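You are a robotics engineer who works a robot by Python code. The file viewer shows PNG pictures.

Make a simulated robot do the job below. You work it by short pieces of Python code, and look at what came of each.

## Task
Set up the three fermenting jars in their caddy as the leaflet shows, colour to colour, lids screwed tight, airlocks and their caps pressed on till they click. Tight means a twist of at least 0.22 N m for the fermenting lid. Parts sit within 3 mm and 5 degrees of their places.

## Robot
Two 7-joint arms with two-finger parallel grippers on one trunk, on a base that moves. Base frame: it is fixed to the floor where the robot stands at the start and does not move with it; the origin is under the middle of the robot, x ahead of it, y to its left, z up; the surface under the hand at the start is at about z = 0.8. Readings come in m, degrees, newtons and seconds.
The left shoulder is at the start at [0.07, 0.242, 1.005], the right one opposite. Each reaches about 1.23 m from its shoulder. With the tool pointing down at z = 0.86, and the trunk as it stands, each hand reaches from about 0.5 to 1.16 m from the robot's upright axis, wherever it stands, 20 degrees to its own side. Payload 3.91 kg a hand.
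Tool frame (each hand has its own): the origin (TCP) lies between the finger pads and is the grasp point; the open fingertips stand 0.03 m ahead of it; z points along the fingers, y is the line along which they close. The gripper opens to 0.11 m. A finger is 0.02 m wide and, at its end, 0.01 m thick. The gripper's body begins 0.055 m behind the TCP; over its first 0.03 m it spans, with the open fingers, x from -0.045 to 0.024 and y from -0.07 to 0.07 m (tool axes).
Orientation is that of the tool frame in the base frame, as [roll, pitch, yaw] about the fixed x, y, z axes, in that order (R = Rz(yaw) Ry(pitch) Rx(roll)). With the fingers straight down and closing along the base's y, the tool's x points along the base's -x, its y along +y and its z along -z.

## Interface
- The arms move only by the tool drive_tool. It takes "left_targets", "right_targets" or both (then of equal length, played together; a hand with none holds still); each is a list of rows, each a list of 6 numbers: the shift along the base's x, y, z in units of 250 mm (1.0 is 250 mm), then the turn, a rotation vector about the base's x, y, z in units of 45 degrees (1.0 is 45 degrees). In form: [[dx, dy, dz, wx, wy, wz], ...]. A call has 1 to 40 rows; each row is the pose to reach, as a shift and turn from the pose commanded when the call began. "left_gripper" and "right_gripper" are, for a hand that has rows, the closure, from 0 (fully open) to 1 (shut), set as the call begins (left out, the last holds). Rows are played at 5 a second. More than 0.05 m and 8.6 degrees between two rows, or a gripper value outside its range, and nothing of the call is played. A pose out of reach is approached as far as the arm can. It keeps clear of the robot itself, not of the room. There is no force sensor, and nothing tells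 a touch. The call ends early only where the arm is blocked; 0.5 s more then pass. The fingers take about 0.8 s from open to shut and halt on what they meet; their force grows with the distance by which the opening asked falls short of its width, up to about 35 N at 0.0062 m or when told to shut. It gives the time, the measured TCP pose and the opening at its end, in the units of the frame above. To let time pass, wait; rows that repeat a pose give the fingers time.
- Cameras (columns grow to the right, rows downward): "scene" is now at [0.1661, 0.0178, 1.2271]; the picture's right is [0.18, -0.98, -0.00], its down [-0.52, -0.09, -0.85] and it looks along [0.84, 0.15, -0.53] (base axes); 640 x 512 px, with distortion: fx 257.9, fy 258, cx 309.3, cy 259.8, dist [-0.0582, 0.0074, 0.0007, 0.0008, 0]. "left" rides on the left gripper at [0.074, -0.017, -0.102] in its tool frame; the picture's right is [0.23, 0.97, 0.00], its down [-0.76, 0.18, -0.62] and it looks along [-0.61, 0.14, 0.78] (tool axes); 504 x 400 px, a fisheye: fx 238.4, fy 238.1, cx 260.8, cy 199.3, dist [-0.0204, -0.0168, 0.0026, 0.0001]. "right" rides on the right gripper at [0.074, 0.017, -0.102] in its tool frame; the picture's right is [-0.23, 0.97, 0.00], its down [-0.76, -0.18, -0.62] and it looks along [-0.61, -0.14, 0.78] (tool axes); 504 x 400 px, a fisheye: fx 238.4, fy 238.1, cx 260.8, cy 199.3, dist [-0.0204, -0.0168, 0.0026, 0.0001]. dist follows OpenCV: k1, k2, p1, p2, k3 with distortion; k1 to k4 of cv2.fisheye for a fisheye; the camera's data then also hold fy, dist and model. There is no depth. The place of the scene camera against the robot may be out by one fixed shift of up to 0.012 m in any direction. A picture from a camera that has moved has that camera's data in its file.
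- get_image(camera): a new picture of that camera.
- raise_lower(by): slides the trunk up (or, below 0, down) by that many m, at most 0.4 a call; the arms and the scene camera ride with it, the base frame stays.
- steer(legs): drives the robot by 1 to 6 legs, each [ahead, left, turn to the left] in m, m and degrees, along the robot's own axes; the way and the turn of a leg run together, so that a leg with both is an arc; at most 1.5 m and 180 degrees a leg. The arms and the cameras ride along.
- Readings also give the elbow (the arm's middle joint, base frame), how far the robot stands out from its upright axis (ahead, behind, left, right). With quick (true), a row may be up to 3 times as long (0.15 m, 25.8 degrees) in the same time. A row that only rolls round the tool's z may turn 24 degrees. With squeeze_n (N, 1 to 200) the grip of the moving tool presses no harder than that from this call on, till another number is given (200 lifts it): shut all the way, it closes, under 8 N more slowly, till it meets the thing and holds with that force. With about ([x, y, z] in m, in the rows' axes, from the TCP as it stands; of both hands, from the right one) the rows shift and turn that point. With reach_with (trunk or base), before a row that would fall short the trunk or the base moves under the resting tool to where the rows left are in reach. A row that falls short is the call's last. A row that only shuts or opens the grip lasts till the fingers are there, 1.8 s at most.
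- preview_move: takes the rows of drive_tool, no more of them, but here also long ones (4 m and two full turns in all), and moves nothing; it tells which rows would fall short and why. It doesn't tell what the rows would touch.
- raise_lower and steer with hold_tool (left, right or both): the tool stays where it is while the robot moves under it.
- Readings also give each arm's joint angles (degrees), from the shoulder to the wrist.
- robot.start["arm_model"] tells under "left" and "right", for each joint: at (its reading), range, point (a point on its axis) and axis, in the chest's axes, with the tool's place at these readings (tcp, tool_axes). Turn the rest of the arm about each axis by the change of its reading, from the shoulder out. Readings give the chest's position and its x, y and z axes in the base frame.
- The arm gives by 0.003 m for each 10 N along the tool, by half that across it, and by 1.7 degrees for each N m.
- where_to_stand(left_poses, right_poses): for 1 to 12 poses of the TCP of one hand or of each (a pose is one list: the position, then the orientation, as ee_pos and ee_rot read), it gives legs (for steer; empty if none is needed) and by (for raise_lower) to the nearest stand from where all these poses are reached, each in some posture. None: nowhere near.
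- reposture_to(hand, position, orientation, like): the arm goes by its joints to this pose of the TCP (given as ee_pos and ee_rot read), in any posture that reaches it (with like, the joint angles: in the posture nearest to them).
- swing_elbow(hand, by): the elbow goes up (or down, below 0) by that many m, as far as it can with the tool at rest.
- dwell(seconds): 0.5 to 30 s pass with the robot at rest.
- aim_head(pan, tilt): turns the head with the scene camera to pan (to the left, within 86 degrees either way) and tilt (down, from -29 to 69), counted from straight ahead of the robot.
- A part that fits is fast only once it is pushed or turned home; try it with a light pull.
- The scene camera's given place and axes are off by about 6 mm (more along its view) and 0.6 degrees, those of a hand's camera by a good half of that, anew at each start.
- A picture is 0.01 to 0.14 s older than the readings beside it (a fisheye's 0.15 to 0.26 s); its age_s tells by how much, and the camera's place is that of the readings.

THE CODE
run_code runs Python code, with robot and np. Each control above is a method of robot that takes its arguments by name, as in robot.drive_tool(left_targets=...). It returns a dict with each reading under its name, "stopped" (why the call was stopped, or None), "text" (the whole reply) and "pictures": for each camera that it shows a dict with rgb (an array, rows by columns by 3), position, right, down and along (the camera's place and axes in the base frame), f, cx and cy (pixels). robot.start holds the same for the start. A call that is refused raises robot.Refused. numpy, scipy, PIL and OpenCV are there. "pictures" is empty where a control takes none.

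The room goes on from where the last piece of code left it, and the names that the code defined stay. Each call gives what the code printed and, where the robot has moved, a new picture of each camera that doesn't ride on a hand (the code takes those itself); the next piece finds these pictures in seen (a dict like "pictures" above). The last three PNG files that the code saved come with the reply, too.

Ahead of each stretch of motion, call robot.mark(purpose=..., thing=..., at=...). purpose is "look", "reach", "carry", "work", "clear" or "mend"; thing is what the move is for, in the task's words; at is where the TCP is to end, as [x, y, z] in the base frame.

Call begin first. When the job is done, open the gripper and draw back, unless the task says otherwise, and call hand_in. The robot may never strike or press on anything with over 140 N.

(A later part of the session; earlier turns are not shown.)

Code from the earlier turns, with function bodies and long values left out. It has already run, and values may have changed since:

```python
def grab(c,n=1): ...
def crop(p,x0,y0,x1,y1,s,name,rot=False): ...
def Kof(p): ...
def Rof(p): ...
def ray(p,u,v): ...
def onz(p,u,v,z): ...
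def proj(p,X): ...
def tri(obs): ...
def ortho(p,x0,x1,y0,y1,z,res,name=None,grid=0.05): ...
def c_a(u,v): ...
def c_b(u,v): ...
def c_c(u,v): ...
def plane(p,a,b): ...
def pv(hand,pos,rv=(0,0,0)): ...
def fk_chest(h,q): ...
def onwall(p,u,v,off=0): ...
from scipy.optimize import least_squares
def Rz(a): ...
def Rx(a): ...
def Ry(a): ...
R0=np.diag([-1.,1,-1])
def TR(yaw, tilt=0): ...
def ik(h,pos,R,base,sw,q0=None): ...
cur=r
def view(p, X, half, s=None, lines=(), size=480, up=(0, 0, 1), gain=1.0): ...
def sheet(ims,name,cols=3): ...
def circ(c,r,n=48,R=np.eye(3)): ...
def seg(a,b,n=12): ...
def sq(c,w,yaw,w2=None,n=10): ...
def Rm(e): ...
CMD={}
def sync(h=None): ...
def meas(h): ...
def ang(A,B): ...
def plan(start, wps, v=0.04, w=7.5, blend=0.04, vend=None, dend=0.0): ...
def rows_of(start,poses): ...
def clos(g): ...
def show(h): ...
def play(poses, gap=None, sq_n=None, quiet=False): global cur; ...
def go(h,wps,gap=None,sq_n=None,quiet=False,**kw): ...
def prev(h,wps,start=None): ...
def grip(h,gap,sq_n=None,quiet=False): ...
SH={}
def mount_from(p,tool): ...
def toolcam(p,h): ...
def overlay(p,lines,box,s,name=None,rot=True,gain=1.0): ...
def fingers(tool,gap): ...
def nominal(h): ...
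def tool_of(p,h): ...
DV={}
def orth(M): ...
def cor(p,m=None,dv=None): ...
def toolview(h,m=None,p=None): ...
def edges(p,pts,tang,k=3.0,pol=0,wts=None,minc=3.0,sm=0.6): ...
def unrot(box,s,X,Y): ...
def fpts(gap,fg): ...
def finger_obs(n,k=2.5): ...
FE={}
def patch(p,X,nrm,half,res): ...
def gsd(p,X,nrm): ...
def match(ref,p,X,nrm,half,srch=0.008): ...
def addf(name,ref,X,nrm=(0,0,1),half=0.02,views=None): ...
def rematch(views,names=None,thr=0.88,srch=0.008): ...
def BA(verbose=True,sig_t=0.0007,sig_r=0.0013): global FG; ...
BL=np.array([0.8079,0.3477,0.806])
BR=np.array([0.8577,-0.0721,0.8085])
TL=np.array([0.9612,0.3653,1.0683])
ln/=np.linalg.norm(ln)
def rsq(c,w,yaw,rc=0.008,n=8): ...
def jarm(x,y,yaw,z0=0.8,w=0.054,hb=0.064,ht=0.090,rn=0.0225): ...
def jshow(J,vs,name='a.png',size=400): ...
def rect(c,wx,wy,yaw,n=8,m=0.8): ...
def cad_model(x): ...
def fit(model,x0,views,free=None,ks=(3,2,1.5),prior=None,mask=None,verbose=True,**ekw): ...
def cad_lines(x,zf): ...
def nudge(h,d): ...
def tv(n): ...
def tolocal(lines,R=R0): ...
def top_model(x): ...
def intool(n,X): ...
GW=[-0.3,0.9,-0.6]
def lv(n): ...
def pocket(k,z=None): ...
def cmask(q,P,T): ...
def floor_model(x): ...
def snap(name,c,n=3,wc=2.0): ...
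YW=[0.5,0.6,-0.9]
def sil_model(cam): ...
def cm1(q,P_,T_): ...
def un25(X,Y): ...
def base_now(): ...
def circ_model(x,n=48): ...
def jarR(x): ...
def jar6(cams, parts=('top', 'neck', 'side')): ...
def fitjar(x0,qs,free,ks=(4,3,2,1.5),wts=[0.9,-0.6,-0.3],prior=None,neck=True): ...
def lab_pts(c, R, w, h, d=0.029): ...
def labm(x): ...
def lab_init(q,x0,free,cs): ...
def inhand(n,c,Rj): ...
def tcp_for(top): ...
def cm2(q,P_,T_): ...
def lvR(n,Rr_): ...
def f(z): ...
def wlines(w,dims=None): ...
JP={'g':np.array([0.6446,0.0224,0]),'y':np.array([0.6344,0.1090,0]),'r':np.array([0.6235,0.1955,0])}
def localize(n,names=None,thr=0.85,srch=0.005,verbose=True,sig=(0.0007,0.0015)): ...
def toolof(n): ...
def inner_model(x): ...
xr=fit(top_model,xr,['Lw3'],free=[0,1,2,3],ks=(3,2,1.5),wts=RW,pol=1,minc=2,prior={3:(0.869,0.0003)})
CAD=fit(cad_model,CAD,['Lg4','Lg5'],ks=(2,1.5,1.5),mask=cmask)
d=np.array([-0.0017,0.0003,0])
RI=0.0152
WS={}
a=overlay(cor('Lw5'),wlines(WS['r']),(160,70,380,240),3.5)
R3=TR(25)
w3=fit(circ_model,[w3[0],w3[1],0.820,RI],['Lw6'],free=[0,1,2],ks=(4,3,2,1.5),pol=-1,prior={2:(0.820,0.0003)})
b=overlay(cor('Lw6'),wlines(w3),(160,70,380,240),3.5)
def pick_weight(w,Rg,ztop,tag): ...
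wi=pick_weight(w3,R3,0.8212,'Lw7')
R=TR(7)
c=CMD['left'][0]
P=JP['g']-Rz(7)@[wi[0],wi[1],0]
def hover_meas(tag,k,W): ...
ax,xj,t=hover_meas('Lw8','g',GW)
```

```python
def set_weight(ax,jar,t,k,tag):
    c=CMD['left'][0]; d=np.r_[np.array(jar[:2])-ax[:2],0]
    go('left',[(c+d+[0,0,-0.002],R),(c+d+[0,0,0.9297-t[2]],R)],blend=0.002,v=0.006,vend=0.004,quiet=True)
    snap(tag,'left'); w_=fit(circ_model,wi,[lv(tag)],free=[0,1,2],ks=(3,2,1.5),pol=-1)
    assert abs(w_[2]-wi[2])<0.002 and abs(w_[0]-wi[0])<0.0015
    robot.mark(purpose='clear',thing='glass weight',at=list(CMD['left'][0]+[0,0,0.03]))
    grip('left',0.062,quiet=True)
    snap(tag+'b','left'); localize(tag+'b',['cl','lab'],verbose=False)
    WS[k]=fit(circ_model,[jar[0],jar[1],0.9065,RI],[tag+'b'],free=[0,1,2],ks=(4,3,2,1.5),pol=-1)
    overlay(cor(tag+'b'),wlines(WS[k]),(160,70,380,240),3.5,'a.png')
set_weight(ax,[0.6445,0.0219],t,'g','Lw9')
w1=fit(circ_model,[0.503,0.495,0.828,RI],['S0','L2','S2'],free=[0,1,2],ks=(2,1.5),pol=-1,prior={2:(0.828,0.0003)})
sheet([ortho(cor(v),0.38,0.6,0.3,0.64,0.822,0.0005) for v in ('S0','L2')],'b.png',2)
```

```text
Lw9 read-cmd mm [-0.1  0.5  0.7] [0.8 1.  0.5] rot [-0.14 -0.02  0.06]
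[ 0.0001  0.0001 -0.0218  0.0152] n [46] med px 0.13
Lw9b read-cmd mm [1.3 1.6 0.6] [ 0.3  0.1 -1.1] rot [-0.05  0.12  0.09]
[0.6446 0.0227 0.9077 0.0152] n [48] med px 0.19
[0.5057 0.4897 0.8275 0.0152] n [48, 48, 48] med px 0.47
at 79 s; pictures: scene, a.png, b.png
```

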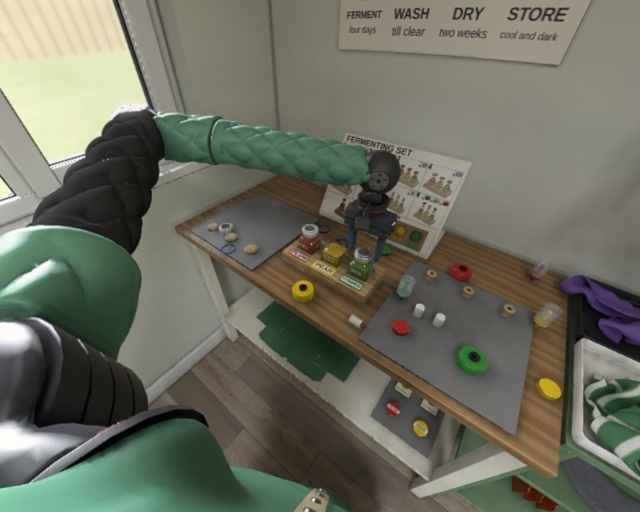

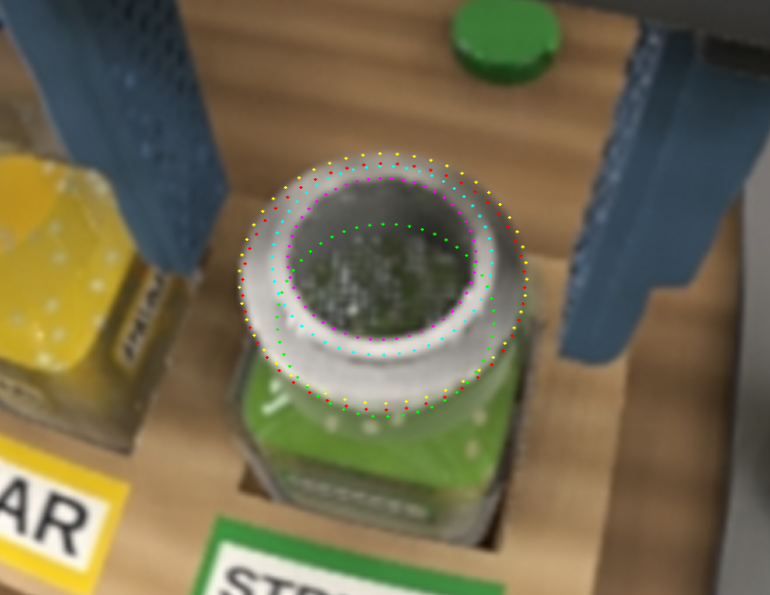

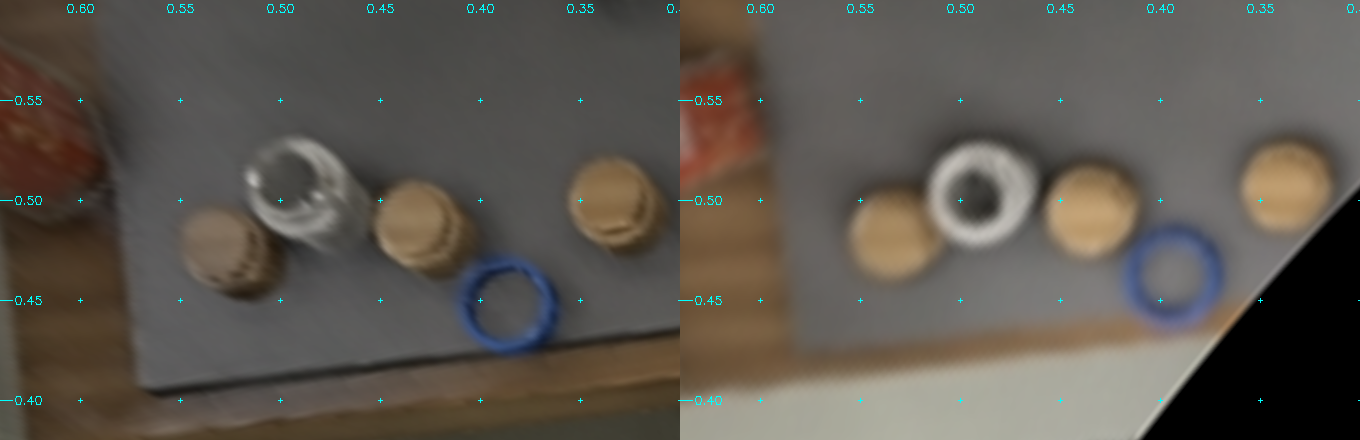

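```python
c=CMD['left'][0]; R1=TR(97)
robot.mark(purpose='reach',thing='glass weight',at=[w1[0],w1[1],0.848])
wp=[(c+[0,0,0.045],R),([0.53,0.42,0.965],TR(90)),([w1[0],w1[1],0.893],R1)]
prev('left',wp)
go('left',wp,blend=[0.022,0.06])
p=snap('Lw10','left')
w1=fit(circ_model,[w1[0],w1[1],0.828,RI],['Lw10'],free=[0,1,2],ks=(5,3,2,1.5),pol=-1,prior={2:(0.828,0.0003)})
overlay(cor('Lw10'),wlines(w1),(110,0,420,250),4.2,'a.png')
```

```text
every row is in reach
left t 83.0 pos [0.5051 0.4872 0.893 ] rot [-179.9, 0.0, -83.0] gap 0.062 err mm [-0.6 -2.5  0. ] 0.10deg 
   q [96.8, 85.7, -102.7, 103.9, 88.8, -83.8, 100.1] elbow [-0.0005  0.4721  1.1424] wall 0.155 stopped: None
Lw10 read-cmd mm [ 0.8 -3.7  1. ] [-0.6 -2.5  0. ] rot [ 0.02 -0.04  0.04]
[0.5016 0.4895 0.8288 0.0152] n [47] med px 0.09
at 83 s; pictures: scene, a.png
```

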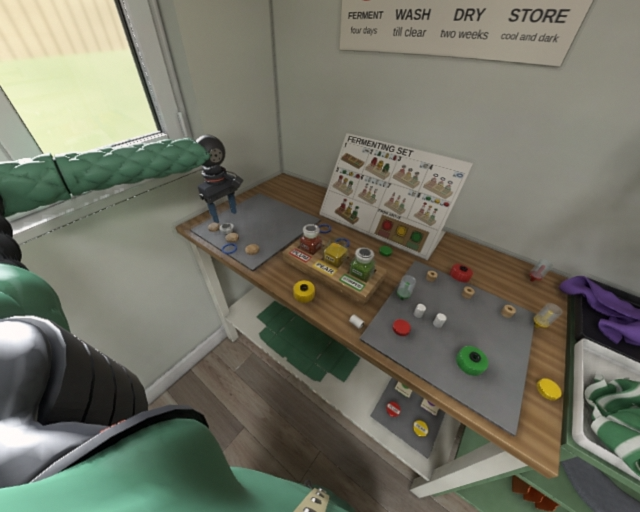

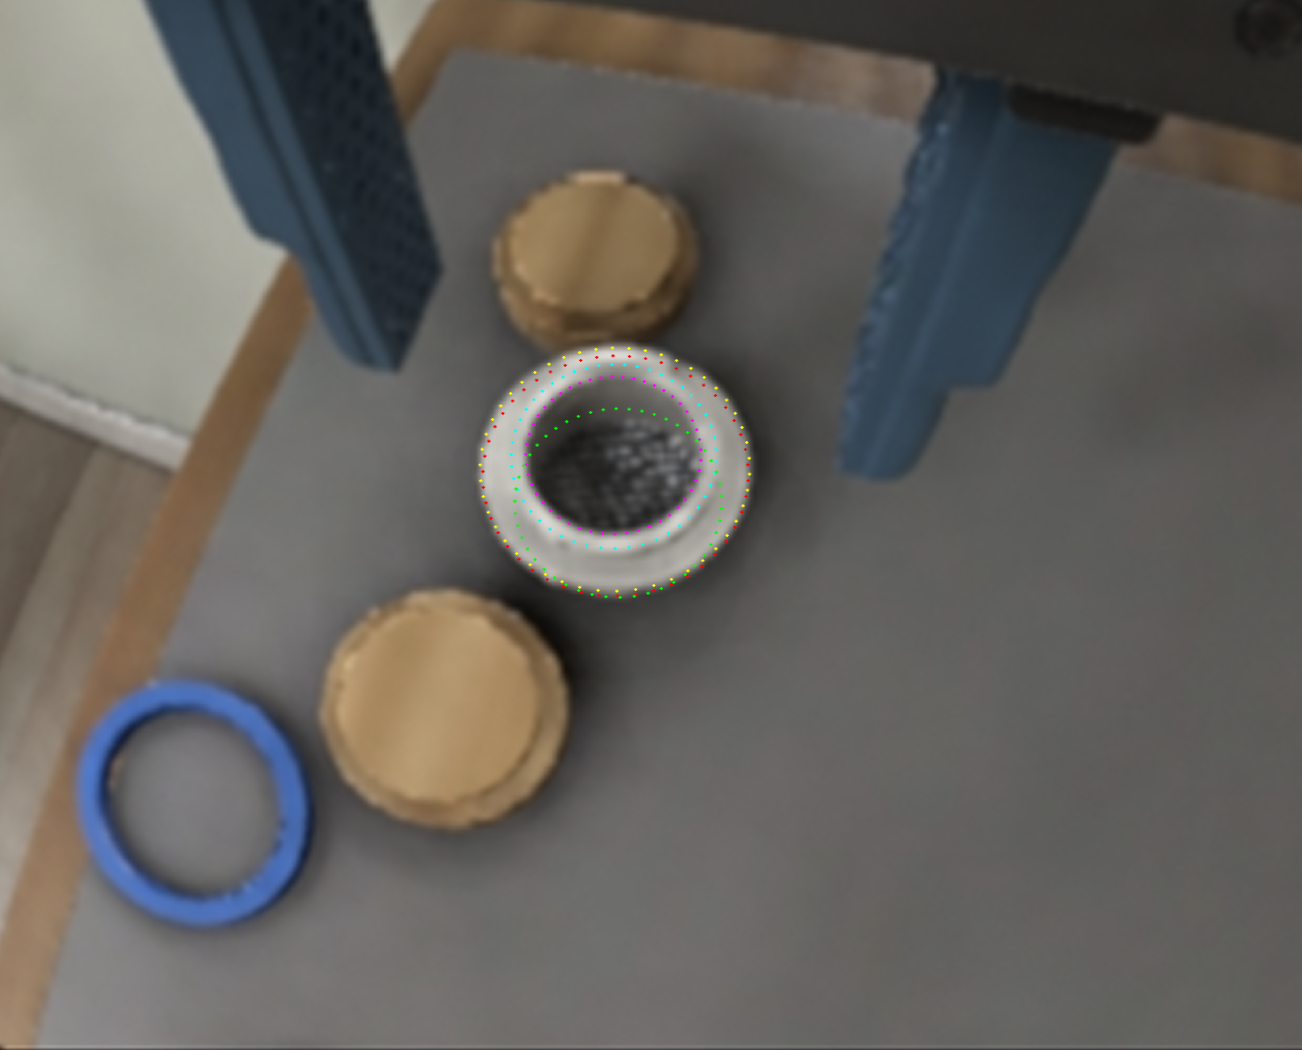

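```python
def rel(tag,X):
    h=SH[tag]['cam']; return SH[tag]['cmd'][0]+np.array(X[:3])-toolof(tag)[0]
g=rel('Lw10',w1); print(g)
wi=pick_weight(g,R1,g[2]-0.0005,'Lw11')
assert 0.044<cur['left_finger_gap']<0.049 and abs(wi[0])<0.005
R=TR(7); c=CMD['left'][0]; JP['y']=np.array([0.6347,0.1092,0]); P=JP['y']-Rz(7)@[wi[0],wi[1],0]
robot.mark(purpose='carry',thing='glass weight',at=[P[0],P[1],0.929])
go('left',[(c+[0,0,0.06],R1),([0.56,0.36,0.982],TR(60)),([P[0],P[1],0.982],R),([P[0],P[1],0.949],R)],blend=[0.04,0.08,0.03])
ax,xj,t=hover_meas('Lw12','y',YW)
```

```text
[0.5016 0.491  0.8286]
left t 85.6 pos [0.501  0.4899 0.8477] rot [-180.0, -0.1, -82.9] gap 0.0466 err mm [-0.6 -1.1 -0.6] 0.14deg 
   q [93.1, 85.6, -103.7, 103.3, 87.6, -79.3, 99.8] elbow [0.001  0.4742 1.1365] wall 0.154 stopped: None
Lw11 read-cmd mm [-1.3 -0.4  0.7] [-0.6 -1.1 -0.6] rot [-0.04  0.05  0.08]
[-0.0012  0.0001 -0.0185  0.0152] n [48] med px 0.10
left t 90.0 pos [0.6361 0.1092 0.9489] rot [180.0, -0.1, -172.7] gap 0.0466 err mm [ 0.2 -0.1 -0.1] 0.32deg 
   q [100.9, 57.8, -102.1, 120.0, 93.1, -84.3, 53.6] elbow [0.2554 0.439  1.1864] wall 0.219 stopped: None
Lw12 read-cmd mm [ 0.2 -0.5  0.5] [ 0.2 -0.1 -0.1] rot [-0.01  0.06  0.32]
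Lw12 ['lab10', 'lab20', 'lab21', 'lab30', 'lab31', 'clr0', 'clr1', 'clr2', 'clr3', 'cly0', 'cly1', 'cly2', 'cly3', 'clg0', 'clg1', 'clg2', 'clg3'] dv [ 0.5 -1.   0.3] [-0.01 -0.02 -0.04] rms px 0.08
[-0.0011  0.0003 -0.0187  0.0152] n [48] med px 0.11
[0.6345 0.1087 6.9736 0.8697 0.0513 0.0102] n [43] med px 0.17
tool [0.6365 0.1081 0.9494] weight [0.6354 0.1082 0.9307] jar [0.6347 0.1092 0.    ]
at 90 s; pictures: scene, a.png
```

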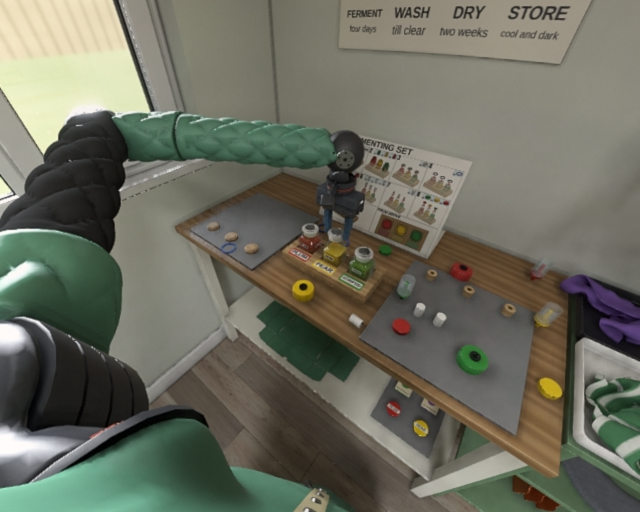

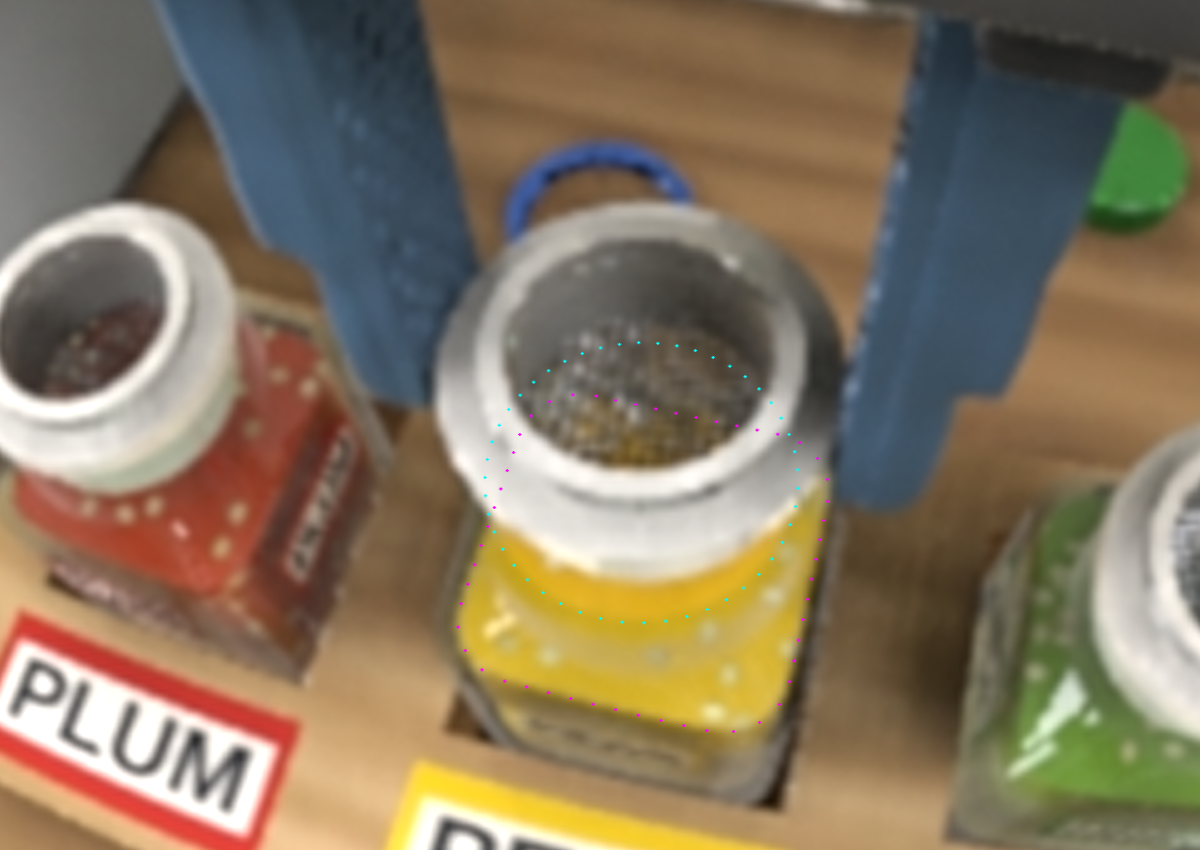

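```python
set_weight(ax,[0.6347,0.1088],t,'y','Lw13')
BW=[-0.7,-0.2,0.9]
def ring_model(cams):
    # x: cx,cy,ztop,ro,ri,thick ; silhouettes: outer far = top, outer near = bottom; inner far = bottom, inner near = top
    def m(x,cam):
        t=np.linspace(0,2*np.pi,40,endpoint=False); u=np.stack([np.cos(t),np.sin(t),0*t],1); T=np.stack([-np.sin(t),np.cos(t),0*t],1)
        c=np.array(x[:3]); Po=c+x[3]*u; Pi=c+x[4]*u
        Po[:,2]-=x[5]*(((cam-Po)*u).sum(1)>0); Pi[:,2]-=x[5]*(((cam-Pi)*u).sum(1)<0)
        return np.vstack([Po,Pi]),np.vstack([T,-T])
    return m
def fitv(m,x0,views,free,ks=(3,2,1.5),prior=None,mask=None,verbose=True,**ekw):
    x=np.array(x0,float); qs=[cor(v) if isinstance(v,str) else v for v in views]
    for k in ks:
        ob=[]
        for q in qs:
            P,T=m(x,q['position']); e,n,ok,mg=edges(q,P,T,k=k,**ekw)
            if mask is not None: ok&=mask(q,P,T)
            ob.append((e,n,ok))
        def f(z):
            y=x.copy(); y[free]=z
            r=[((proj(q,m(y,q['position'])[0])-e)*n).sum(1)[ok]/0.3 for q,(e,n,ok) in zip(qs,ob)]
            if prior: r.append([(y[i]-a)/s for i,(a,s) in prior.items()])
            return np.concatenate(r)
        r=least_squares(f,x[free],loss='cauchy',x_scale=0.001); x[free]=r.x
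    if verbose: print(np.round(x,4),'n',[int(o[2].sum()) for o in ob],'med px %.2f'%(np.median(np.abs(r.fun))*0.3))
    return x
rm=ring_model(None); kw=dict(wts=BW,pol=1,minc=3)
r1=fitv(rm,[0.7585,0.2625,0.801,0.024,0.018,0.004],['Lw3','Lw4','Lw5','Lw8','L0','S0','S2'],[0,1,2,3,4,5],ks=(6,4,3,2,1.5),**kw)
r2=fitv(rm,[0.7435,0.163,0.801,0.024,0.018,0.004],['Ly4','Lw5','Lw13','Lw13b','L2','S2','Lr3'],[0,1,2,3,4,5],ks=(6,4,3,2,1.5),**kw)
r3=fitv(rm,[0.453,0.395,0.809,0.024,0.018,0.004],['Lw10','Lw11','S0','S2','L2'],[0,1,2,3,4,5],ks=(8,5,3,2,1.5),**kw)
sheet([view(cor(v),w[:3],0.035,lines=[rm(w,cor(v)['position'])[0]],size=480,gain=1.1) for w,v in [(r1,'Lw3'),(r1,'Lw4'),(r2,'Ly4'),(r2,'Lr3'),(r3,'Lw10'),(r3,'Lw11')]],'b.png',3)
```

```text
Lw13 read-cmd mm [-0.4 -1.   1.7] [-0.8 -0.4  0.3] rot [ 0.01 -0.01  0.33]
[-0.0011  0.0003 -0.0185  0.0152] n [48] med px 0.10
Lw13b read-cmd mm [-0.8 -1.   1.2] [-1.2 -0.4 -0.1] rot [0.01 0.01 0.33]
[0.6337 0.1092 0.9072 0.0152] n [48] med px 0.10
[0.7594 0.2639 0.8028 0.0245 0.0186 0.0032] n [80, 80, 80, 76, 80, 80, 80] med px 0.20
[0.7408 0.1659 0.8027 0.0243 0.0188 0.0027] n [69, 45, 66, 75, 80, 80, 45] med px 0.31
[0.4532 0.3989 0.8131 0.0234 0.0196 0.004 ] n [80, 79, 70, 71, 67] med px 0.57
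at 92 s; pictures: scene, a.png, b.png
```

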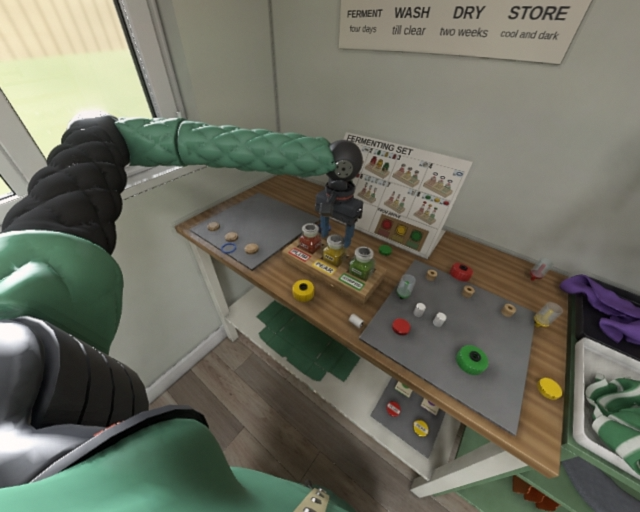

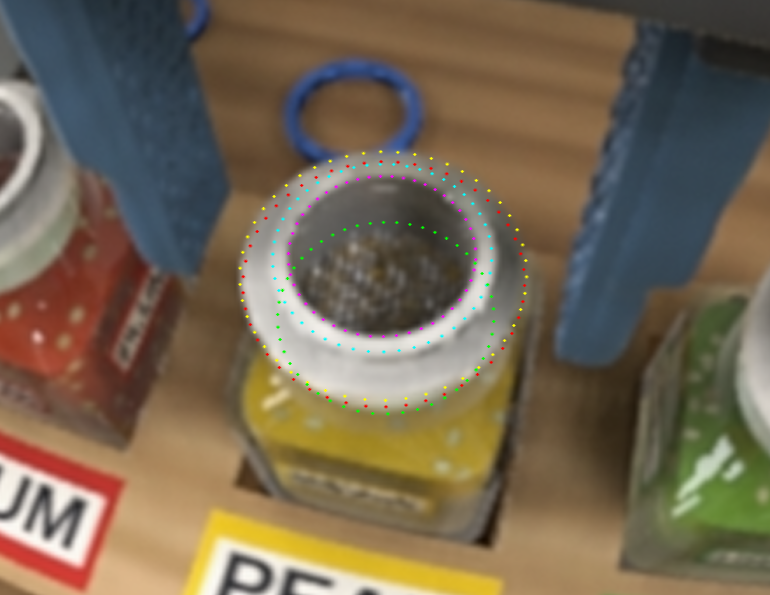

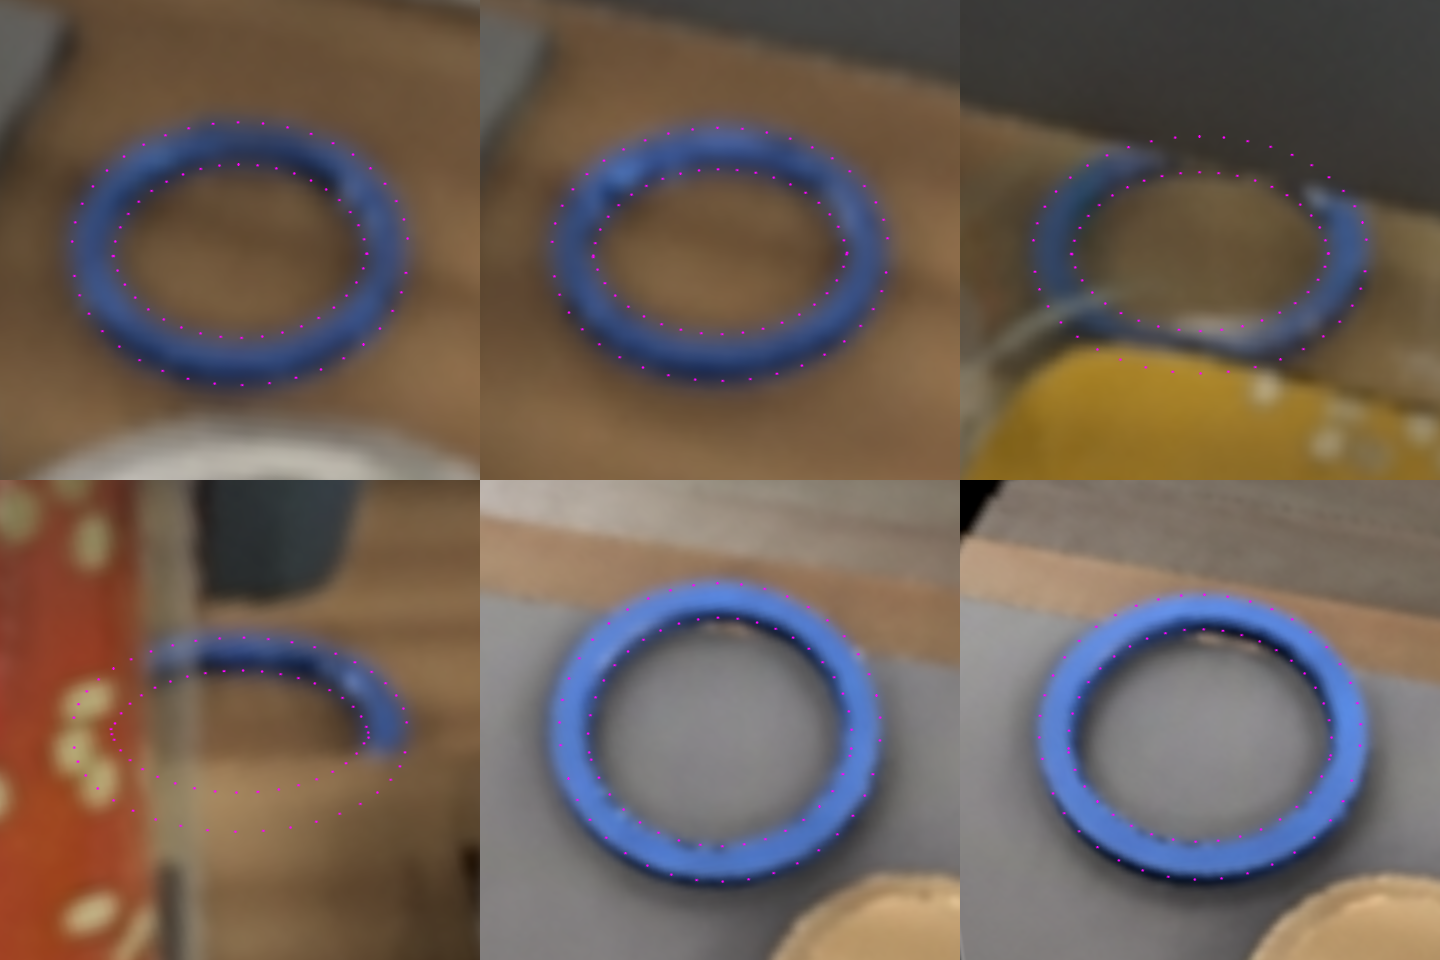

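```python
c=CMD['left'][0]; Rg=TR(-58)
robot.mark(purpose='reach',thing='blue ring',at=[r2[0],r2[1],0.829])
wp=[(c+[0,0,0.035],R),([r2[0]-0.01,r2[1],0.96],TR(-50)),([r2[0],r2[1],0.868],Rg)]
prev('left',wp)
go('left',wp,blend=[0.02,0.045])
snap('Lo1','left')
RD=[0.0243,0.0188,0.004]
a=fitv(rm,np.r_[r2[:3],RD],['Lo1'],[0,1,3,4,5],ks=(4,3,2,1.5),**kw)
b=fitv(rm,a,['Lo1','Lw13b','Lw5','Lr3'],[0,1,2,3,4,5],ks=(2,1.5),**kw)
overlay(cor('Lo1'),[rm(a,cor('Lo1')['position'])[0]],(60,20,460,280),3.3,'a.png')
```

```text
every row is in reach
left t 95.1 pos [0.7407 0.1664 0.8678] rot [-179.8, 0.1, 122.1] gap 0.0614 err mm [-0.1  0.5 -0.2] 0.24deg 
   q [93.2, 52.0, -102.3, 102.9, 89.6, -79.7, -22.4] elbow [0.3106 0.4238 1.1514] wall 0.240 stopped: None
Lo1 read-cmd mm [-0.7  0.4 -0.1] [-0.1  0.5 -0.2] rot [-0.19  0.21  0.08]
[0.741  0.1661 0.8027 0.0243 0.0193 0.0029] n [80] med px 0.10
[0.7409 0.166  0.8028 0.0242 0.0193 0.0033] n [80, 75, 45, 44] med px 0.18
at 95 s; pictures: scene, a.png
```

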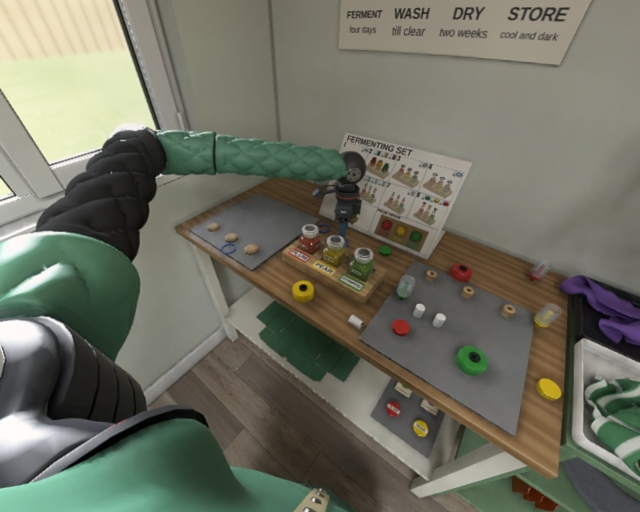

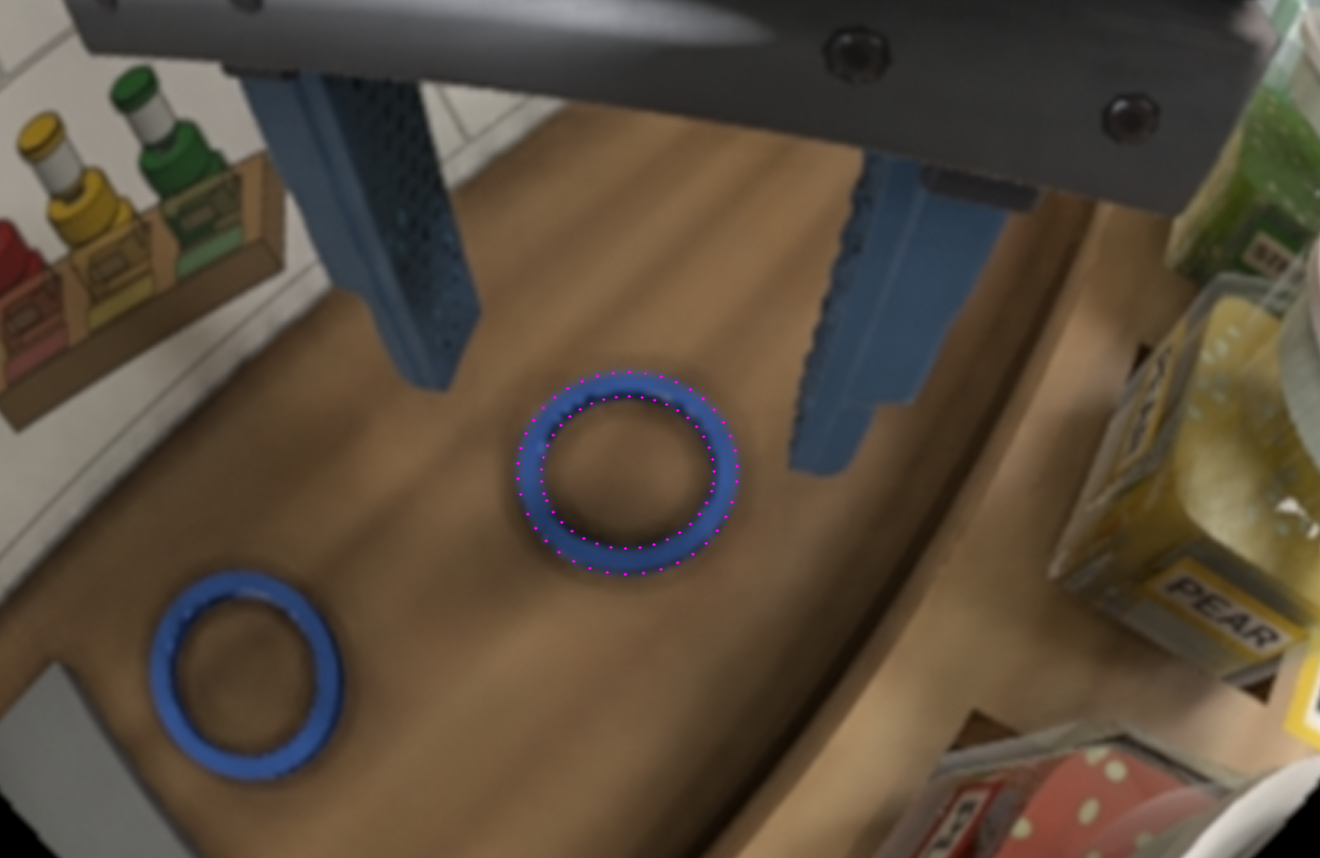

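```python
RD=[0.0243,0.0193,0.0032]
g=rel('Lo1',b)
go('left',[([g[0],g[1],g[2]+0.0263],Rg)],gap=0.058,v=0.02,vend=0.004,dend=0.003,quiet=True)
snap('Lo2','left')
ri=fitv(rm,np.r_[0,0,-0.0263,RD],[lv('Lo2')],[0,1,2],ks=(3,2,1.5),**kw)
overlay(lv('Lo2'),[rm(ri,lv('Lo2')['position'])[0],(fingers((np.zeros(3),R0),cur['left_finger_gap']),(255,0,0))],(160,90,380,250),5,'a.png',gain=1.3)
```

```text
Lo2 read-cmd mm [-1.1 -0.2  0.4] [-0.5  0.8  0.7] rot [-0.06  0.04  0.14]
[ 0.0005 -0.0006 -0.03    0.0243  0.0193  0.0032] n [80] med px 0.19
at 96 s; pictures: scene, a.png
```

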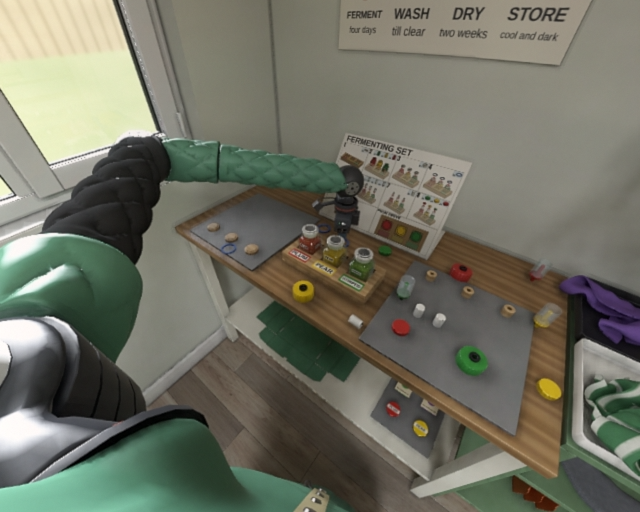

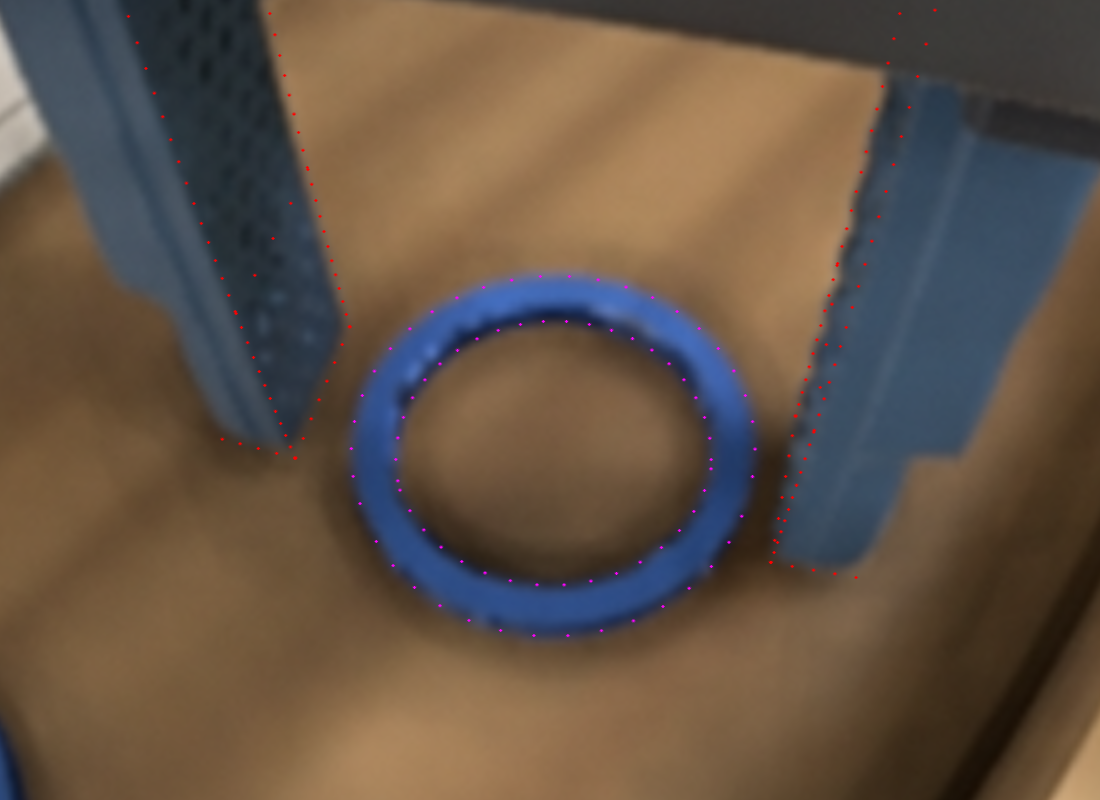

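```python
print(SH['Lo1']['tool'][0],SH['Lo2']['tool'][0])
for n in ('Lo1','Lo2'):
    fitv(rm,np.r_[b[:3],RD],[n],[0,1,3,4,5],ks=(3,2,1.5),**kw)
    fitv(rm,np.r_[r1[:3],RD],[n],[0,1,3,4,5],ks=(3,2,1.5),**kw)
fitv(rm,np.r_[b[:3],RD],['Lo1','Lo2'],[0,1,2,3,4,5],ks=(3,2,1.5),**kw)
# leaflet features between the two views
for i,a_1 in enumerate((0.2,0.27,0.34)):
    for j,b_1 in enumerate((0.08,0.16)):
        X=BL+a_1*(BR-BL)+b_1*(TL-BL); addf(f'lz{i}{j}','Lo1',X,ln,0.014)
rematch(['Lo2','Lr3','Lr4','L0','L2'],names=[k for k in FE if k[:2]=='lz'],thr=0.85,srch=0.006)
print({k:list(FE[k]['obs']) for k in FE if k[:2]=='lz'})
sheet([overlay(cor(n),[rm(np.r_[b[:3],RD],cor(n)['position'])[0],rm(np.r_[r1[:3],RD],cor(n)['position'])[0]],(60,20,504,280),3,gain=1.3) for n in ('Lo2',)],'a.png',1)
```

```text
[0.7406 0.1662 0.8679] [0.7407 0.166  0.8294]
[0.7409 0.1661 0.8028 0.0242 0.0193 0.003 ] n [80] med px 0.10
[0.7598 0.265  0.8028 0.0243 0.0194 0.0038] n [80] med px 0.12
[0.7392 0.1663 0.8028 0.0236 0.019  0.0037] n [80] med px 0.11
[0.7573 0.2624 0.8028 0.0235 0.019  0.0044] n [80] med px 0.12
[0.7454 0.162  0.7891 0.0263 0.021  0.0036] n [80, 79] med px 0.32
{'lz00': ['Lo1'], 'lz01': ['Lo1', 'L0', 'L2'], 'lz10': ['Lo1'], 'lz11': ['Lo1', 'Lo2', 'L0', 'L2'], 'lz20': ['Lo1', 'Lo2'], 'lz21': ['Lo1', 'L0', 'L2']}
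at 96 s; pictures: a.png
```

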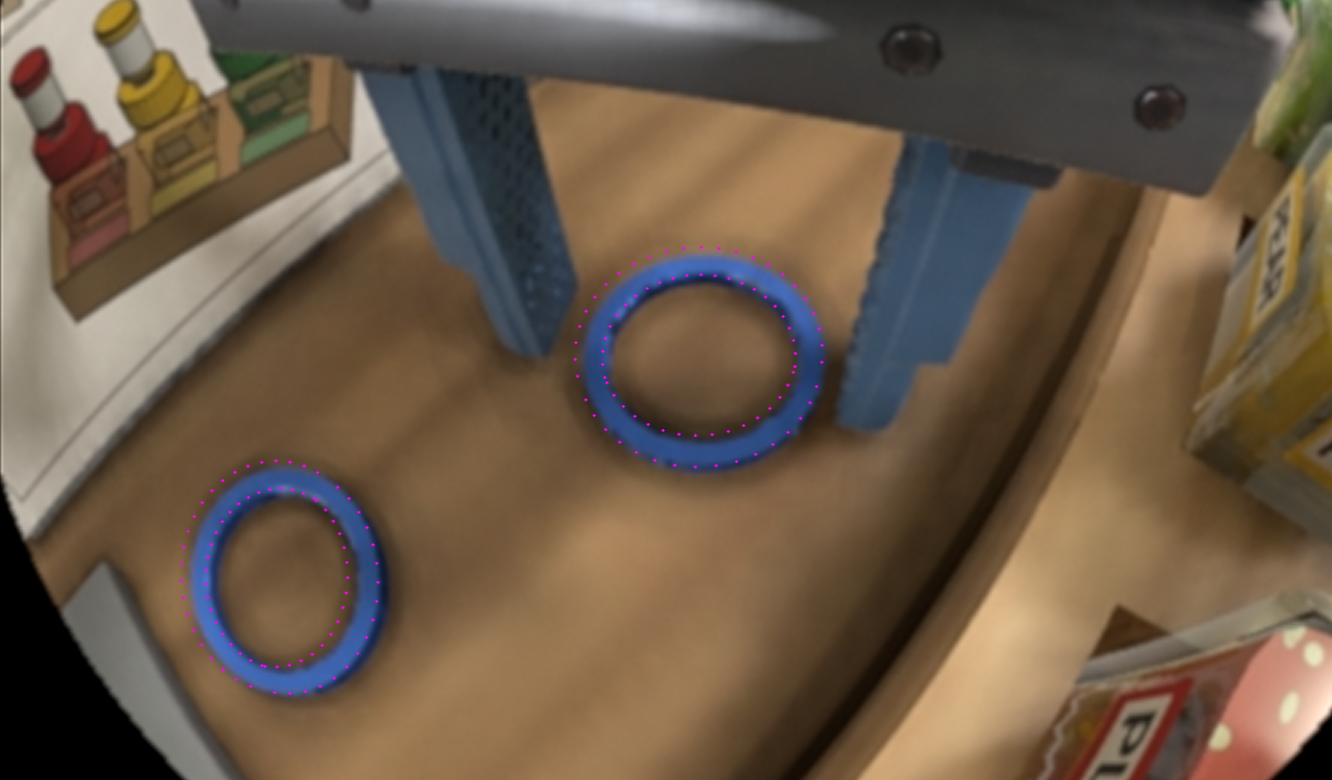

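```python
for n in ('Lw4','Lw5','Lw13b','Lw8','Lw9b'): print(n,DV.get(n))
r1=fitv(rm,r1,['Lw3','Lw4','Lw5','Lw8','Lw9b','L0','L2'],[0,1,2,3,4,5],ks=(2,1.5),**kw)
r2=fitv(rm,b,['Lw5','Lw13b','L2','Lr3','Lr4'],[0,1,2,3,4,5],ks=(2,1.5),**kw)
cr=[pocket('r')+Rz(CAD[2])@[0.03,-0.03,0],pocket('y')+Rz(CAD[2])@[0.03,0.03,0],pocket('y')+Rz(CAD[2])@[0.03,-0.03,0],FE['m1']['X']]
ims=[]
for n in ('Lo1','Lo2'):
    for X in cr: ims.append(view(cor(n),X,0.012,lines=[np.array([X])],size=360,gain=1.5))
view.back=view.back[-8:]
sheet(ims,'a.png',4)
q=robot.get_image(camera='left'); print(q['pictures']['left']['age_s'], np.abs(q['pictures']['left']['rgb']-SH['Lo2']['rgb']).mean())
```

```text
Lw4 [ 0.0007 -0.0001 -0.0009  0.0011 -0.0003 -0.0007]
Lw5 [ 0.0002  0.0005 -0.0004  0.0009 -0.0001 -0.0009]
Lw13b [-0.0003  0.0001 -0.0007  0.0002  0.0003 -0.0002]
Lw8 [-0.0011 -0.0005 -0.0003 -0.0001  0.0009 -0.0008]
Lw9b [-0.0005  0.0004 -0.0006 -0.0002  0.0004 -0.0005]
[0.7593 0.2638 0.8027 0.0247 0.0183 0.0024] n [80, 80, 80, 76, 46, 80, 80] med px 0.20
[0.7402 0.1658 0.8034 0.0242 0.0188 0.0031] n [45, 75, 80, 45, 37] med px 0.30
0.196 1.7841121
at 96 s; pictures: a.png
```

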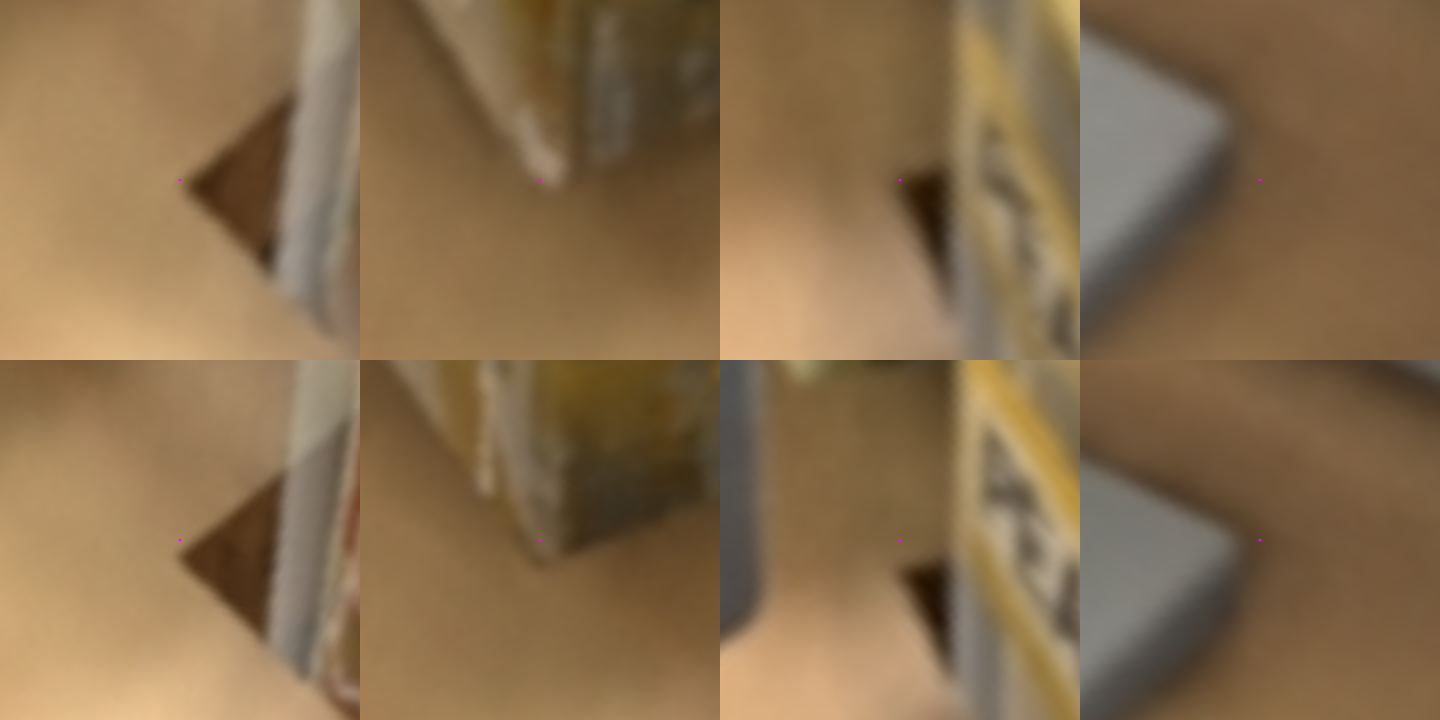

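```python
RD=[0.0240,0.0191,0.0036]
c=CMD['left'][0]
play({'left':[(c+[-0.0005,0,-0.0015],Rg)]*4},{'left':0.0},10)
snap('Lo3','left')
for n in ('Lo2','Lo3'):
    ri=fitv(rm,np.r_[0,0,-0.028,RD],[lv(n)],[0,1,2],ks=(3,2,1.5),**kw)
    fitv(rm,np.r_[r1[:3],RD],[n],[0,1,2],ks=(3,2,1.5),**kw)
ims=[view(cor('Lo3'),X,0.012,lines=[np.array([X])],size=360,gain=1.5) for X in cr]; sheet(ims,'b.png',4)
overlay(lv('Lo3'),[rm(ri,lv('Lo3')['position'])[0]],(160,90,380,250),4,'a.png',gain=1.3)
```

```text
left t 97.2 pos [0.7392 0.165  0.8295] rot [-180.0, -0.2, 122.2] gap 0.0475 err mm [-1.4 -0.8  1.8] 0.28deg 
   q [91.0, 51.5, -103.6, 102.2, 87.5, -77.1, -22.0] elbow [0.3141 0.4173 1.1369] wall 0.247 stopped: None
Lo3 read-cmd mm [-2.  -0.   3.4] [-1.4 -0.8  1.8] rot [0.14 0.13 0.21]
[-0.0002 -0.0008 -0.0285  0.024   0.0191  0.0036] n [80] med px 0.20
[0.7582 0.263  0.8009 0.024  0.0191 0.0036] n [80] med px 0.19
[-0.0001  0.0003 -0.0256  0.024   0.0191  0.0036] n [80] med px 0.20
[0.7582 0.2634 0.8035 0.024  0.0191 0.0036] n [80] med px 0.20
at 97 s; pictures: scene, b.png, a.png
```

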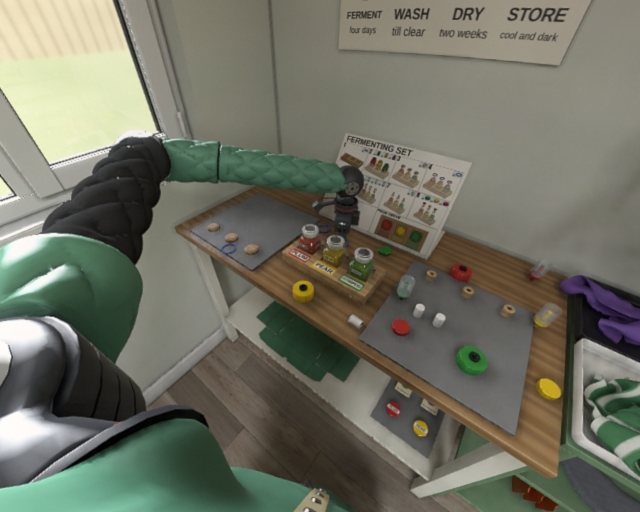

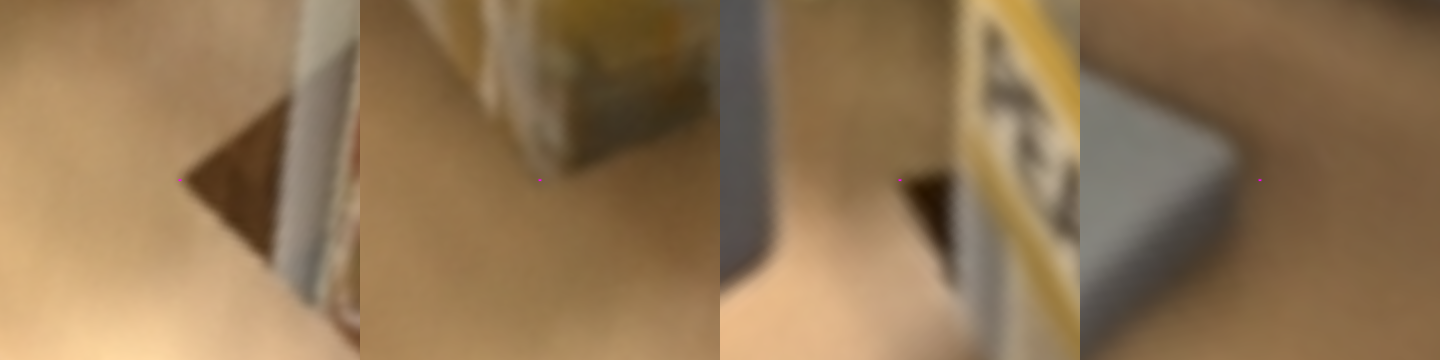

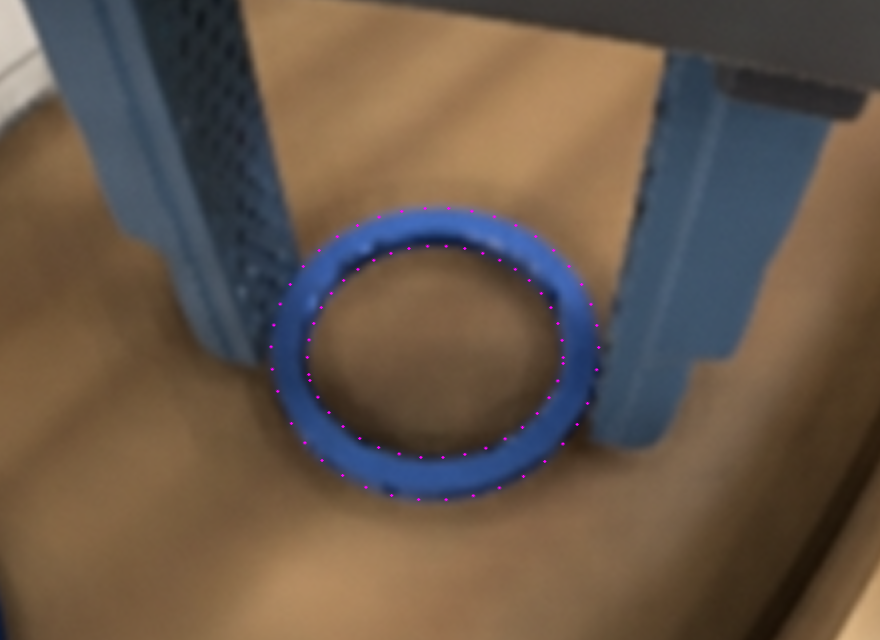

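```python
c=CMD['left'][0]; P=np.array([*WS['g'][:2],0])
robot.mark(purpose='carry',thing='blue ring',at=[P[0],P[1],0.9325])
go('left',[(c+[0,0,0.135],Rg),([P[0],P[1],0.965],Rg),([P[0],P[1],0.942],Rg)],blend=[0.045,0.022])
def ring_hover(tag,k):
    snap(tag,'left'); q=lv(tag)
    r_=fitv(rm,ri,[q],[0,1,2],ks=(3,2,1.5),**kw)
    t,Rt=toolof(tag); w0_=(Rt@R0).T@(np.array([*WS[k][:2],0.907])-t)
    def mk(q,P_,T_):
        # drop points hidden by the ring
        o=q['position']; X=o+(P_-o)*((r_[2]-0.002-o[2])/(P_[:,2]-o[2]))[:,None]
        return np.hypot(X[:,0]-r_[0],X[:,1]-r_[1])<0.0168
    w_=fit(circ_model,[*w0_,RI],[q],free=[0,1,2],ks=(4,3,2,1.5),pol=-1,mask=mk)
    w2_=fit(circ_model,w_,[q],free=[0,1,2],ks=(2,1.5),pol=-1,mask=mk,prior={2:(w0_[2],0.0001)})
    print('expected',w0_)
    overlay(q,[rm(r_,q['position'])[0],(circ_model(w_)[0],(0,255,255))],(160,70,380,240),5,'a.png',gain=1.1)
    return r_,w_,w2_,Rt@R0
r_,w_,w2_,Rw=ring_hover('Lo4','g')
```

```text
left t 99.8 pos [0.6451 0.0216 0.9414] rot [180.0, -0.1, 122.1] gap 0.0475 err mm [ 0.5 -1.1 -0.6] 0.14deg 
   q [99.2, 49.9, -100.8, 121.5, 92.7, -83.7, -2.1] elbow [0.3212 0.4083 1.1891] wall 0.257 stopped: None
Lo4 read-cmd mm [-0.4 -0.6 -0. ] [ 0.5 -1.1 -0.6] rot [0.1  0.04 0.16]
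[-0.0006  0.0001 -0.0248  0.024   0.0191  0.0036] n [80] med px 0.24
[-0.0012 -0.0001 -0.0341  0.0152] n [26] med px 0.27
[-0.0007  0.0001 -0.0348  0.0152] n [30] med px 0.40
expected [-0.0003  0.0002 -0.0348]
at 100 s; pictures: scene, a.png
```

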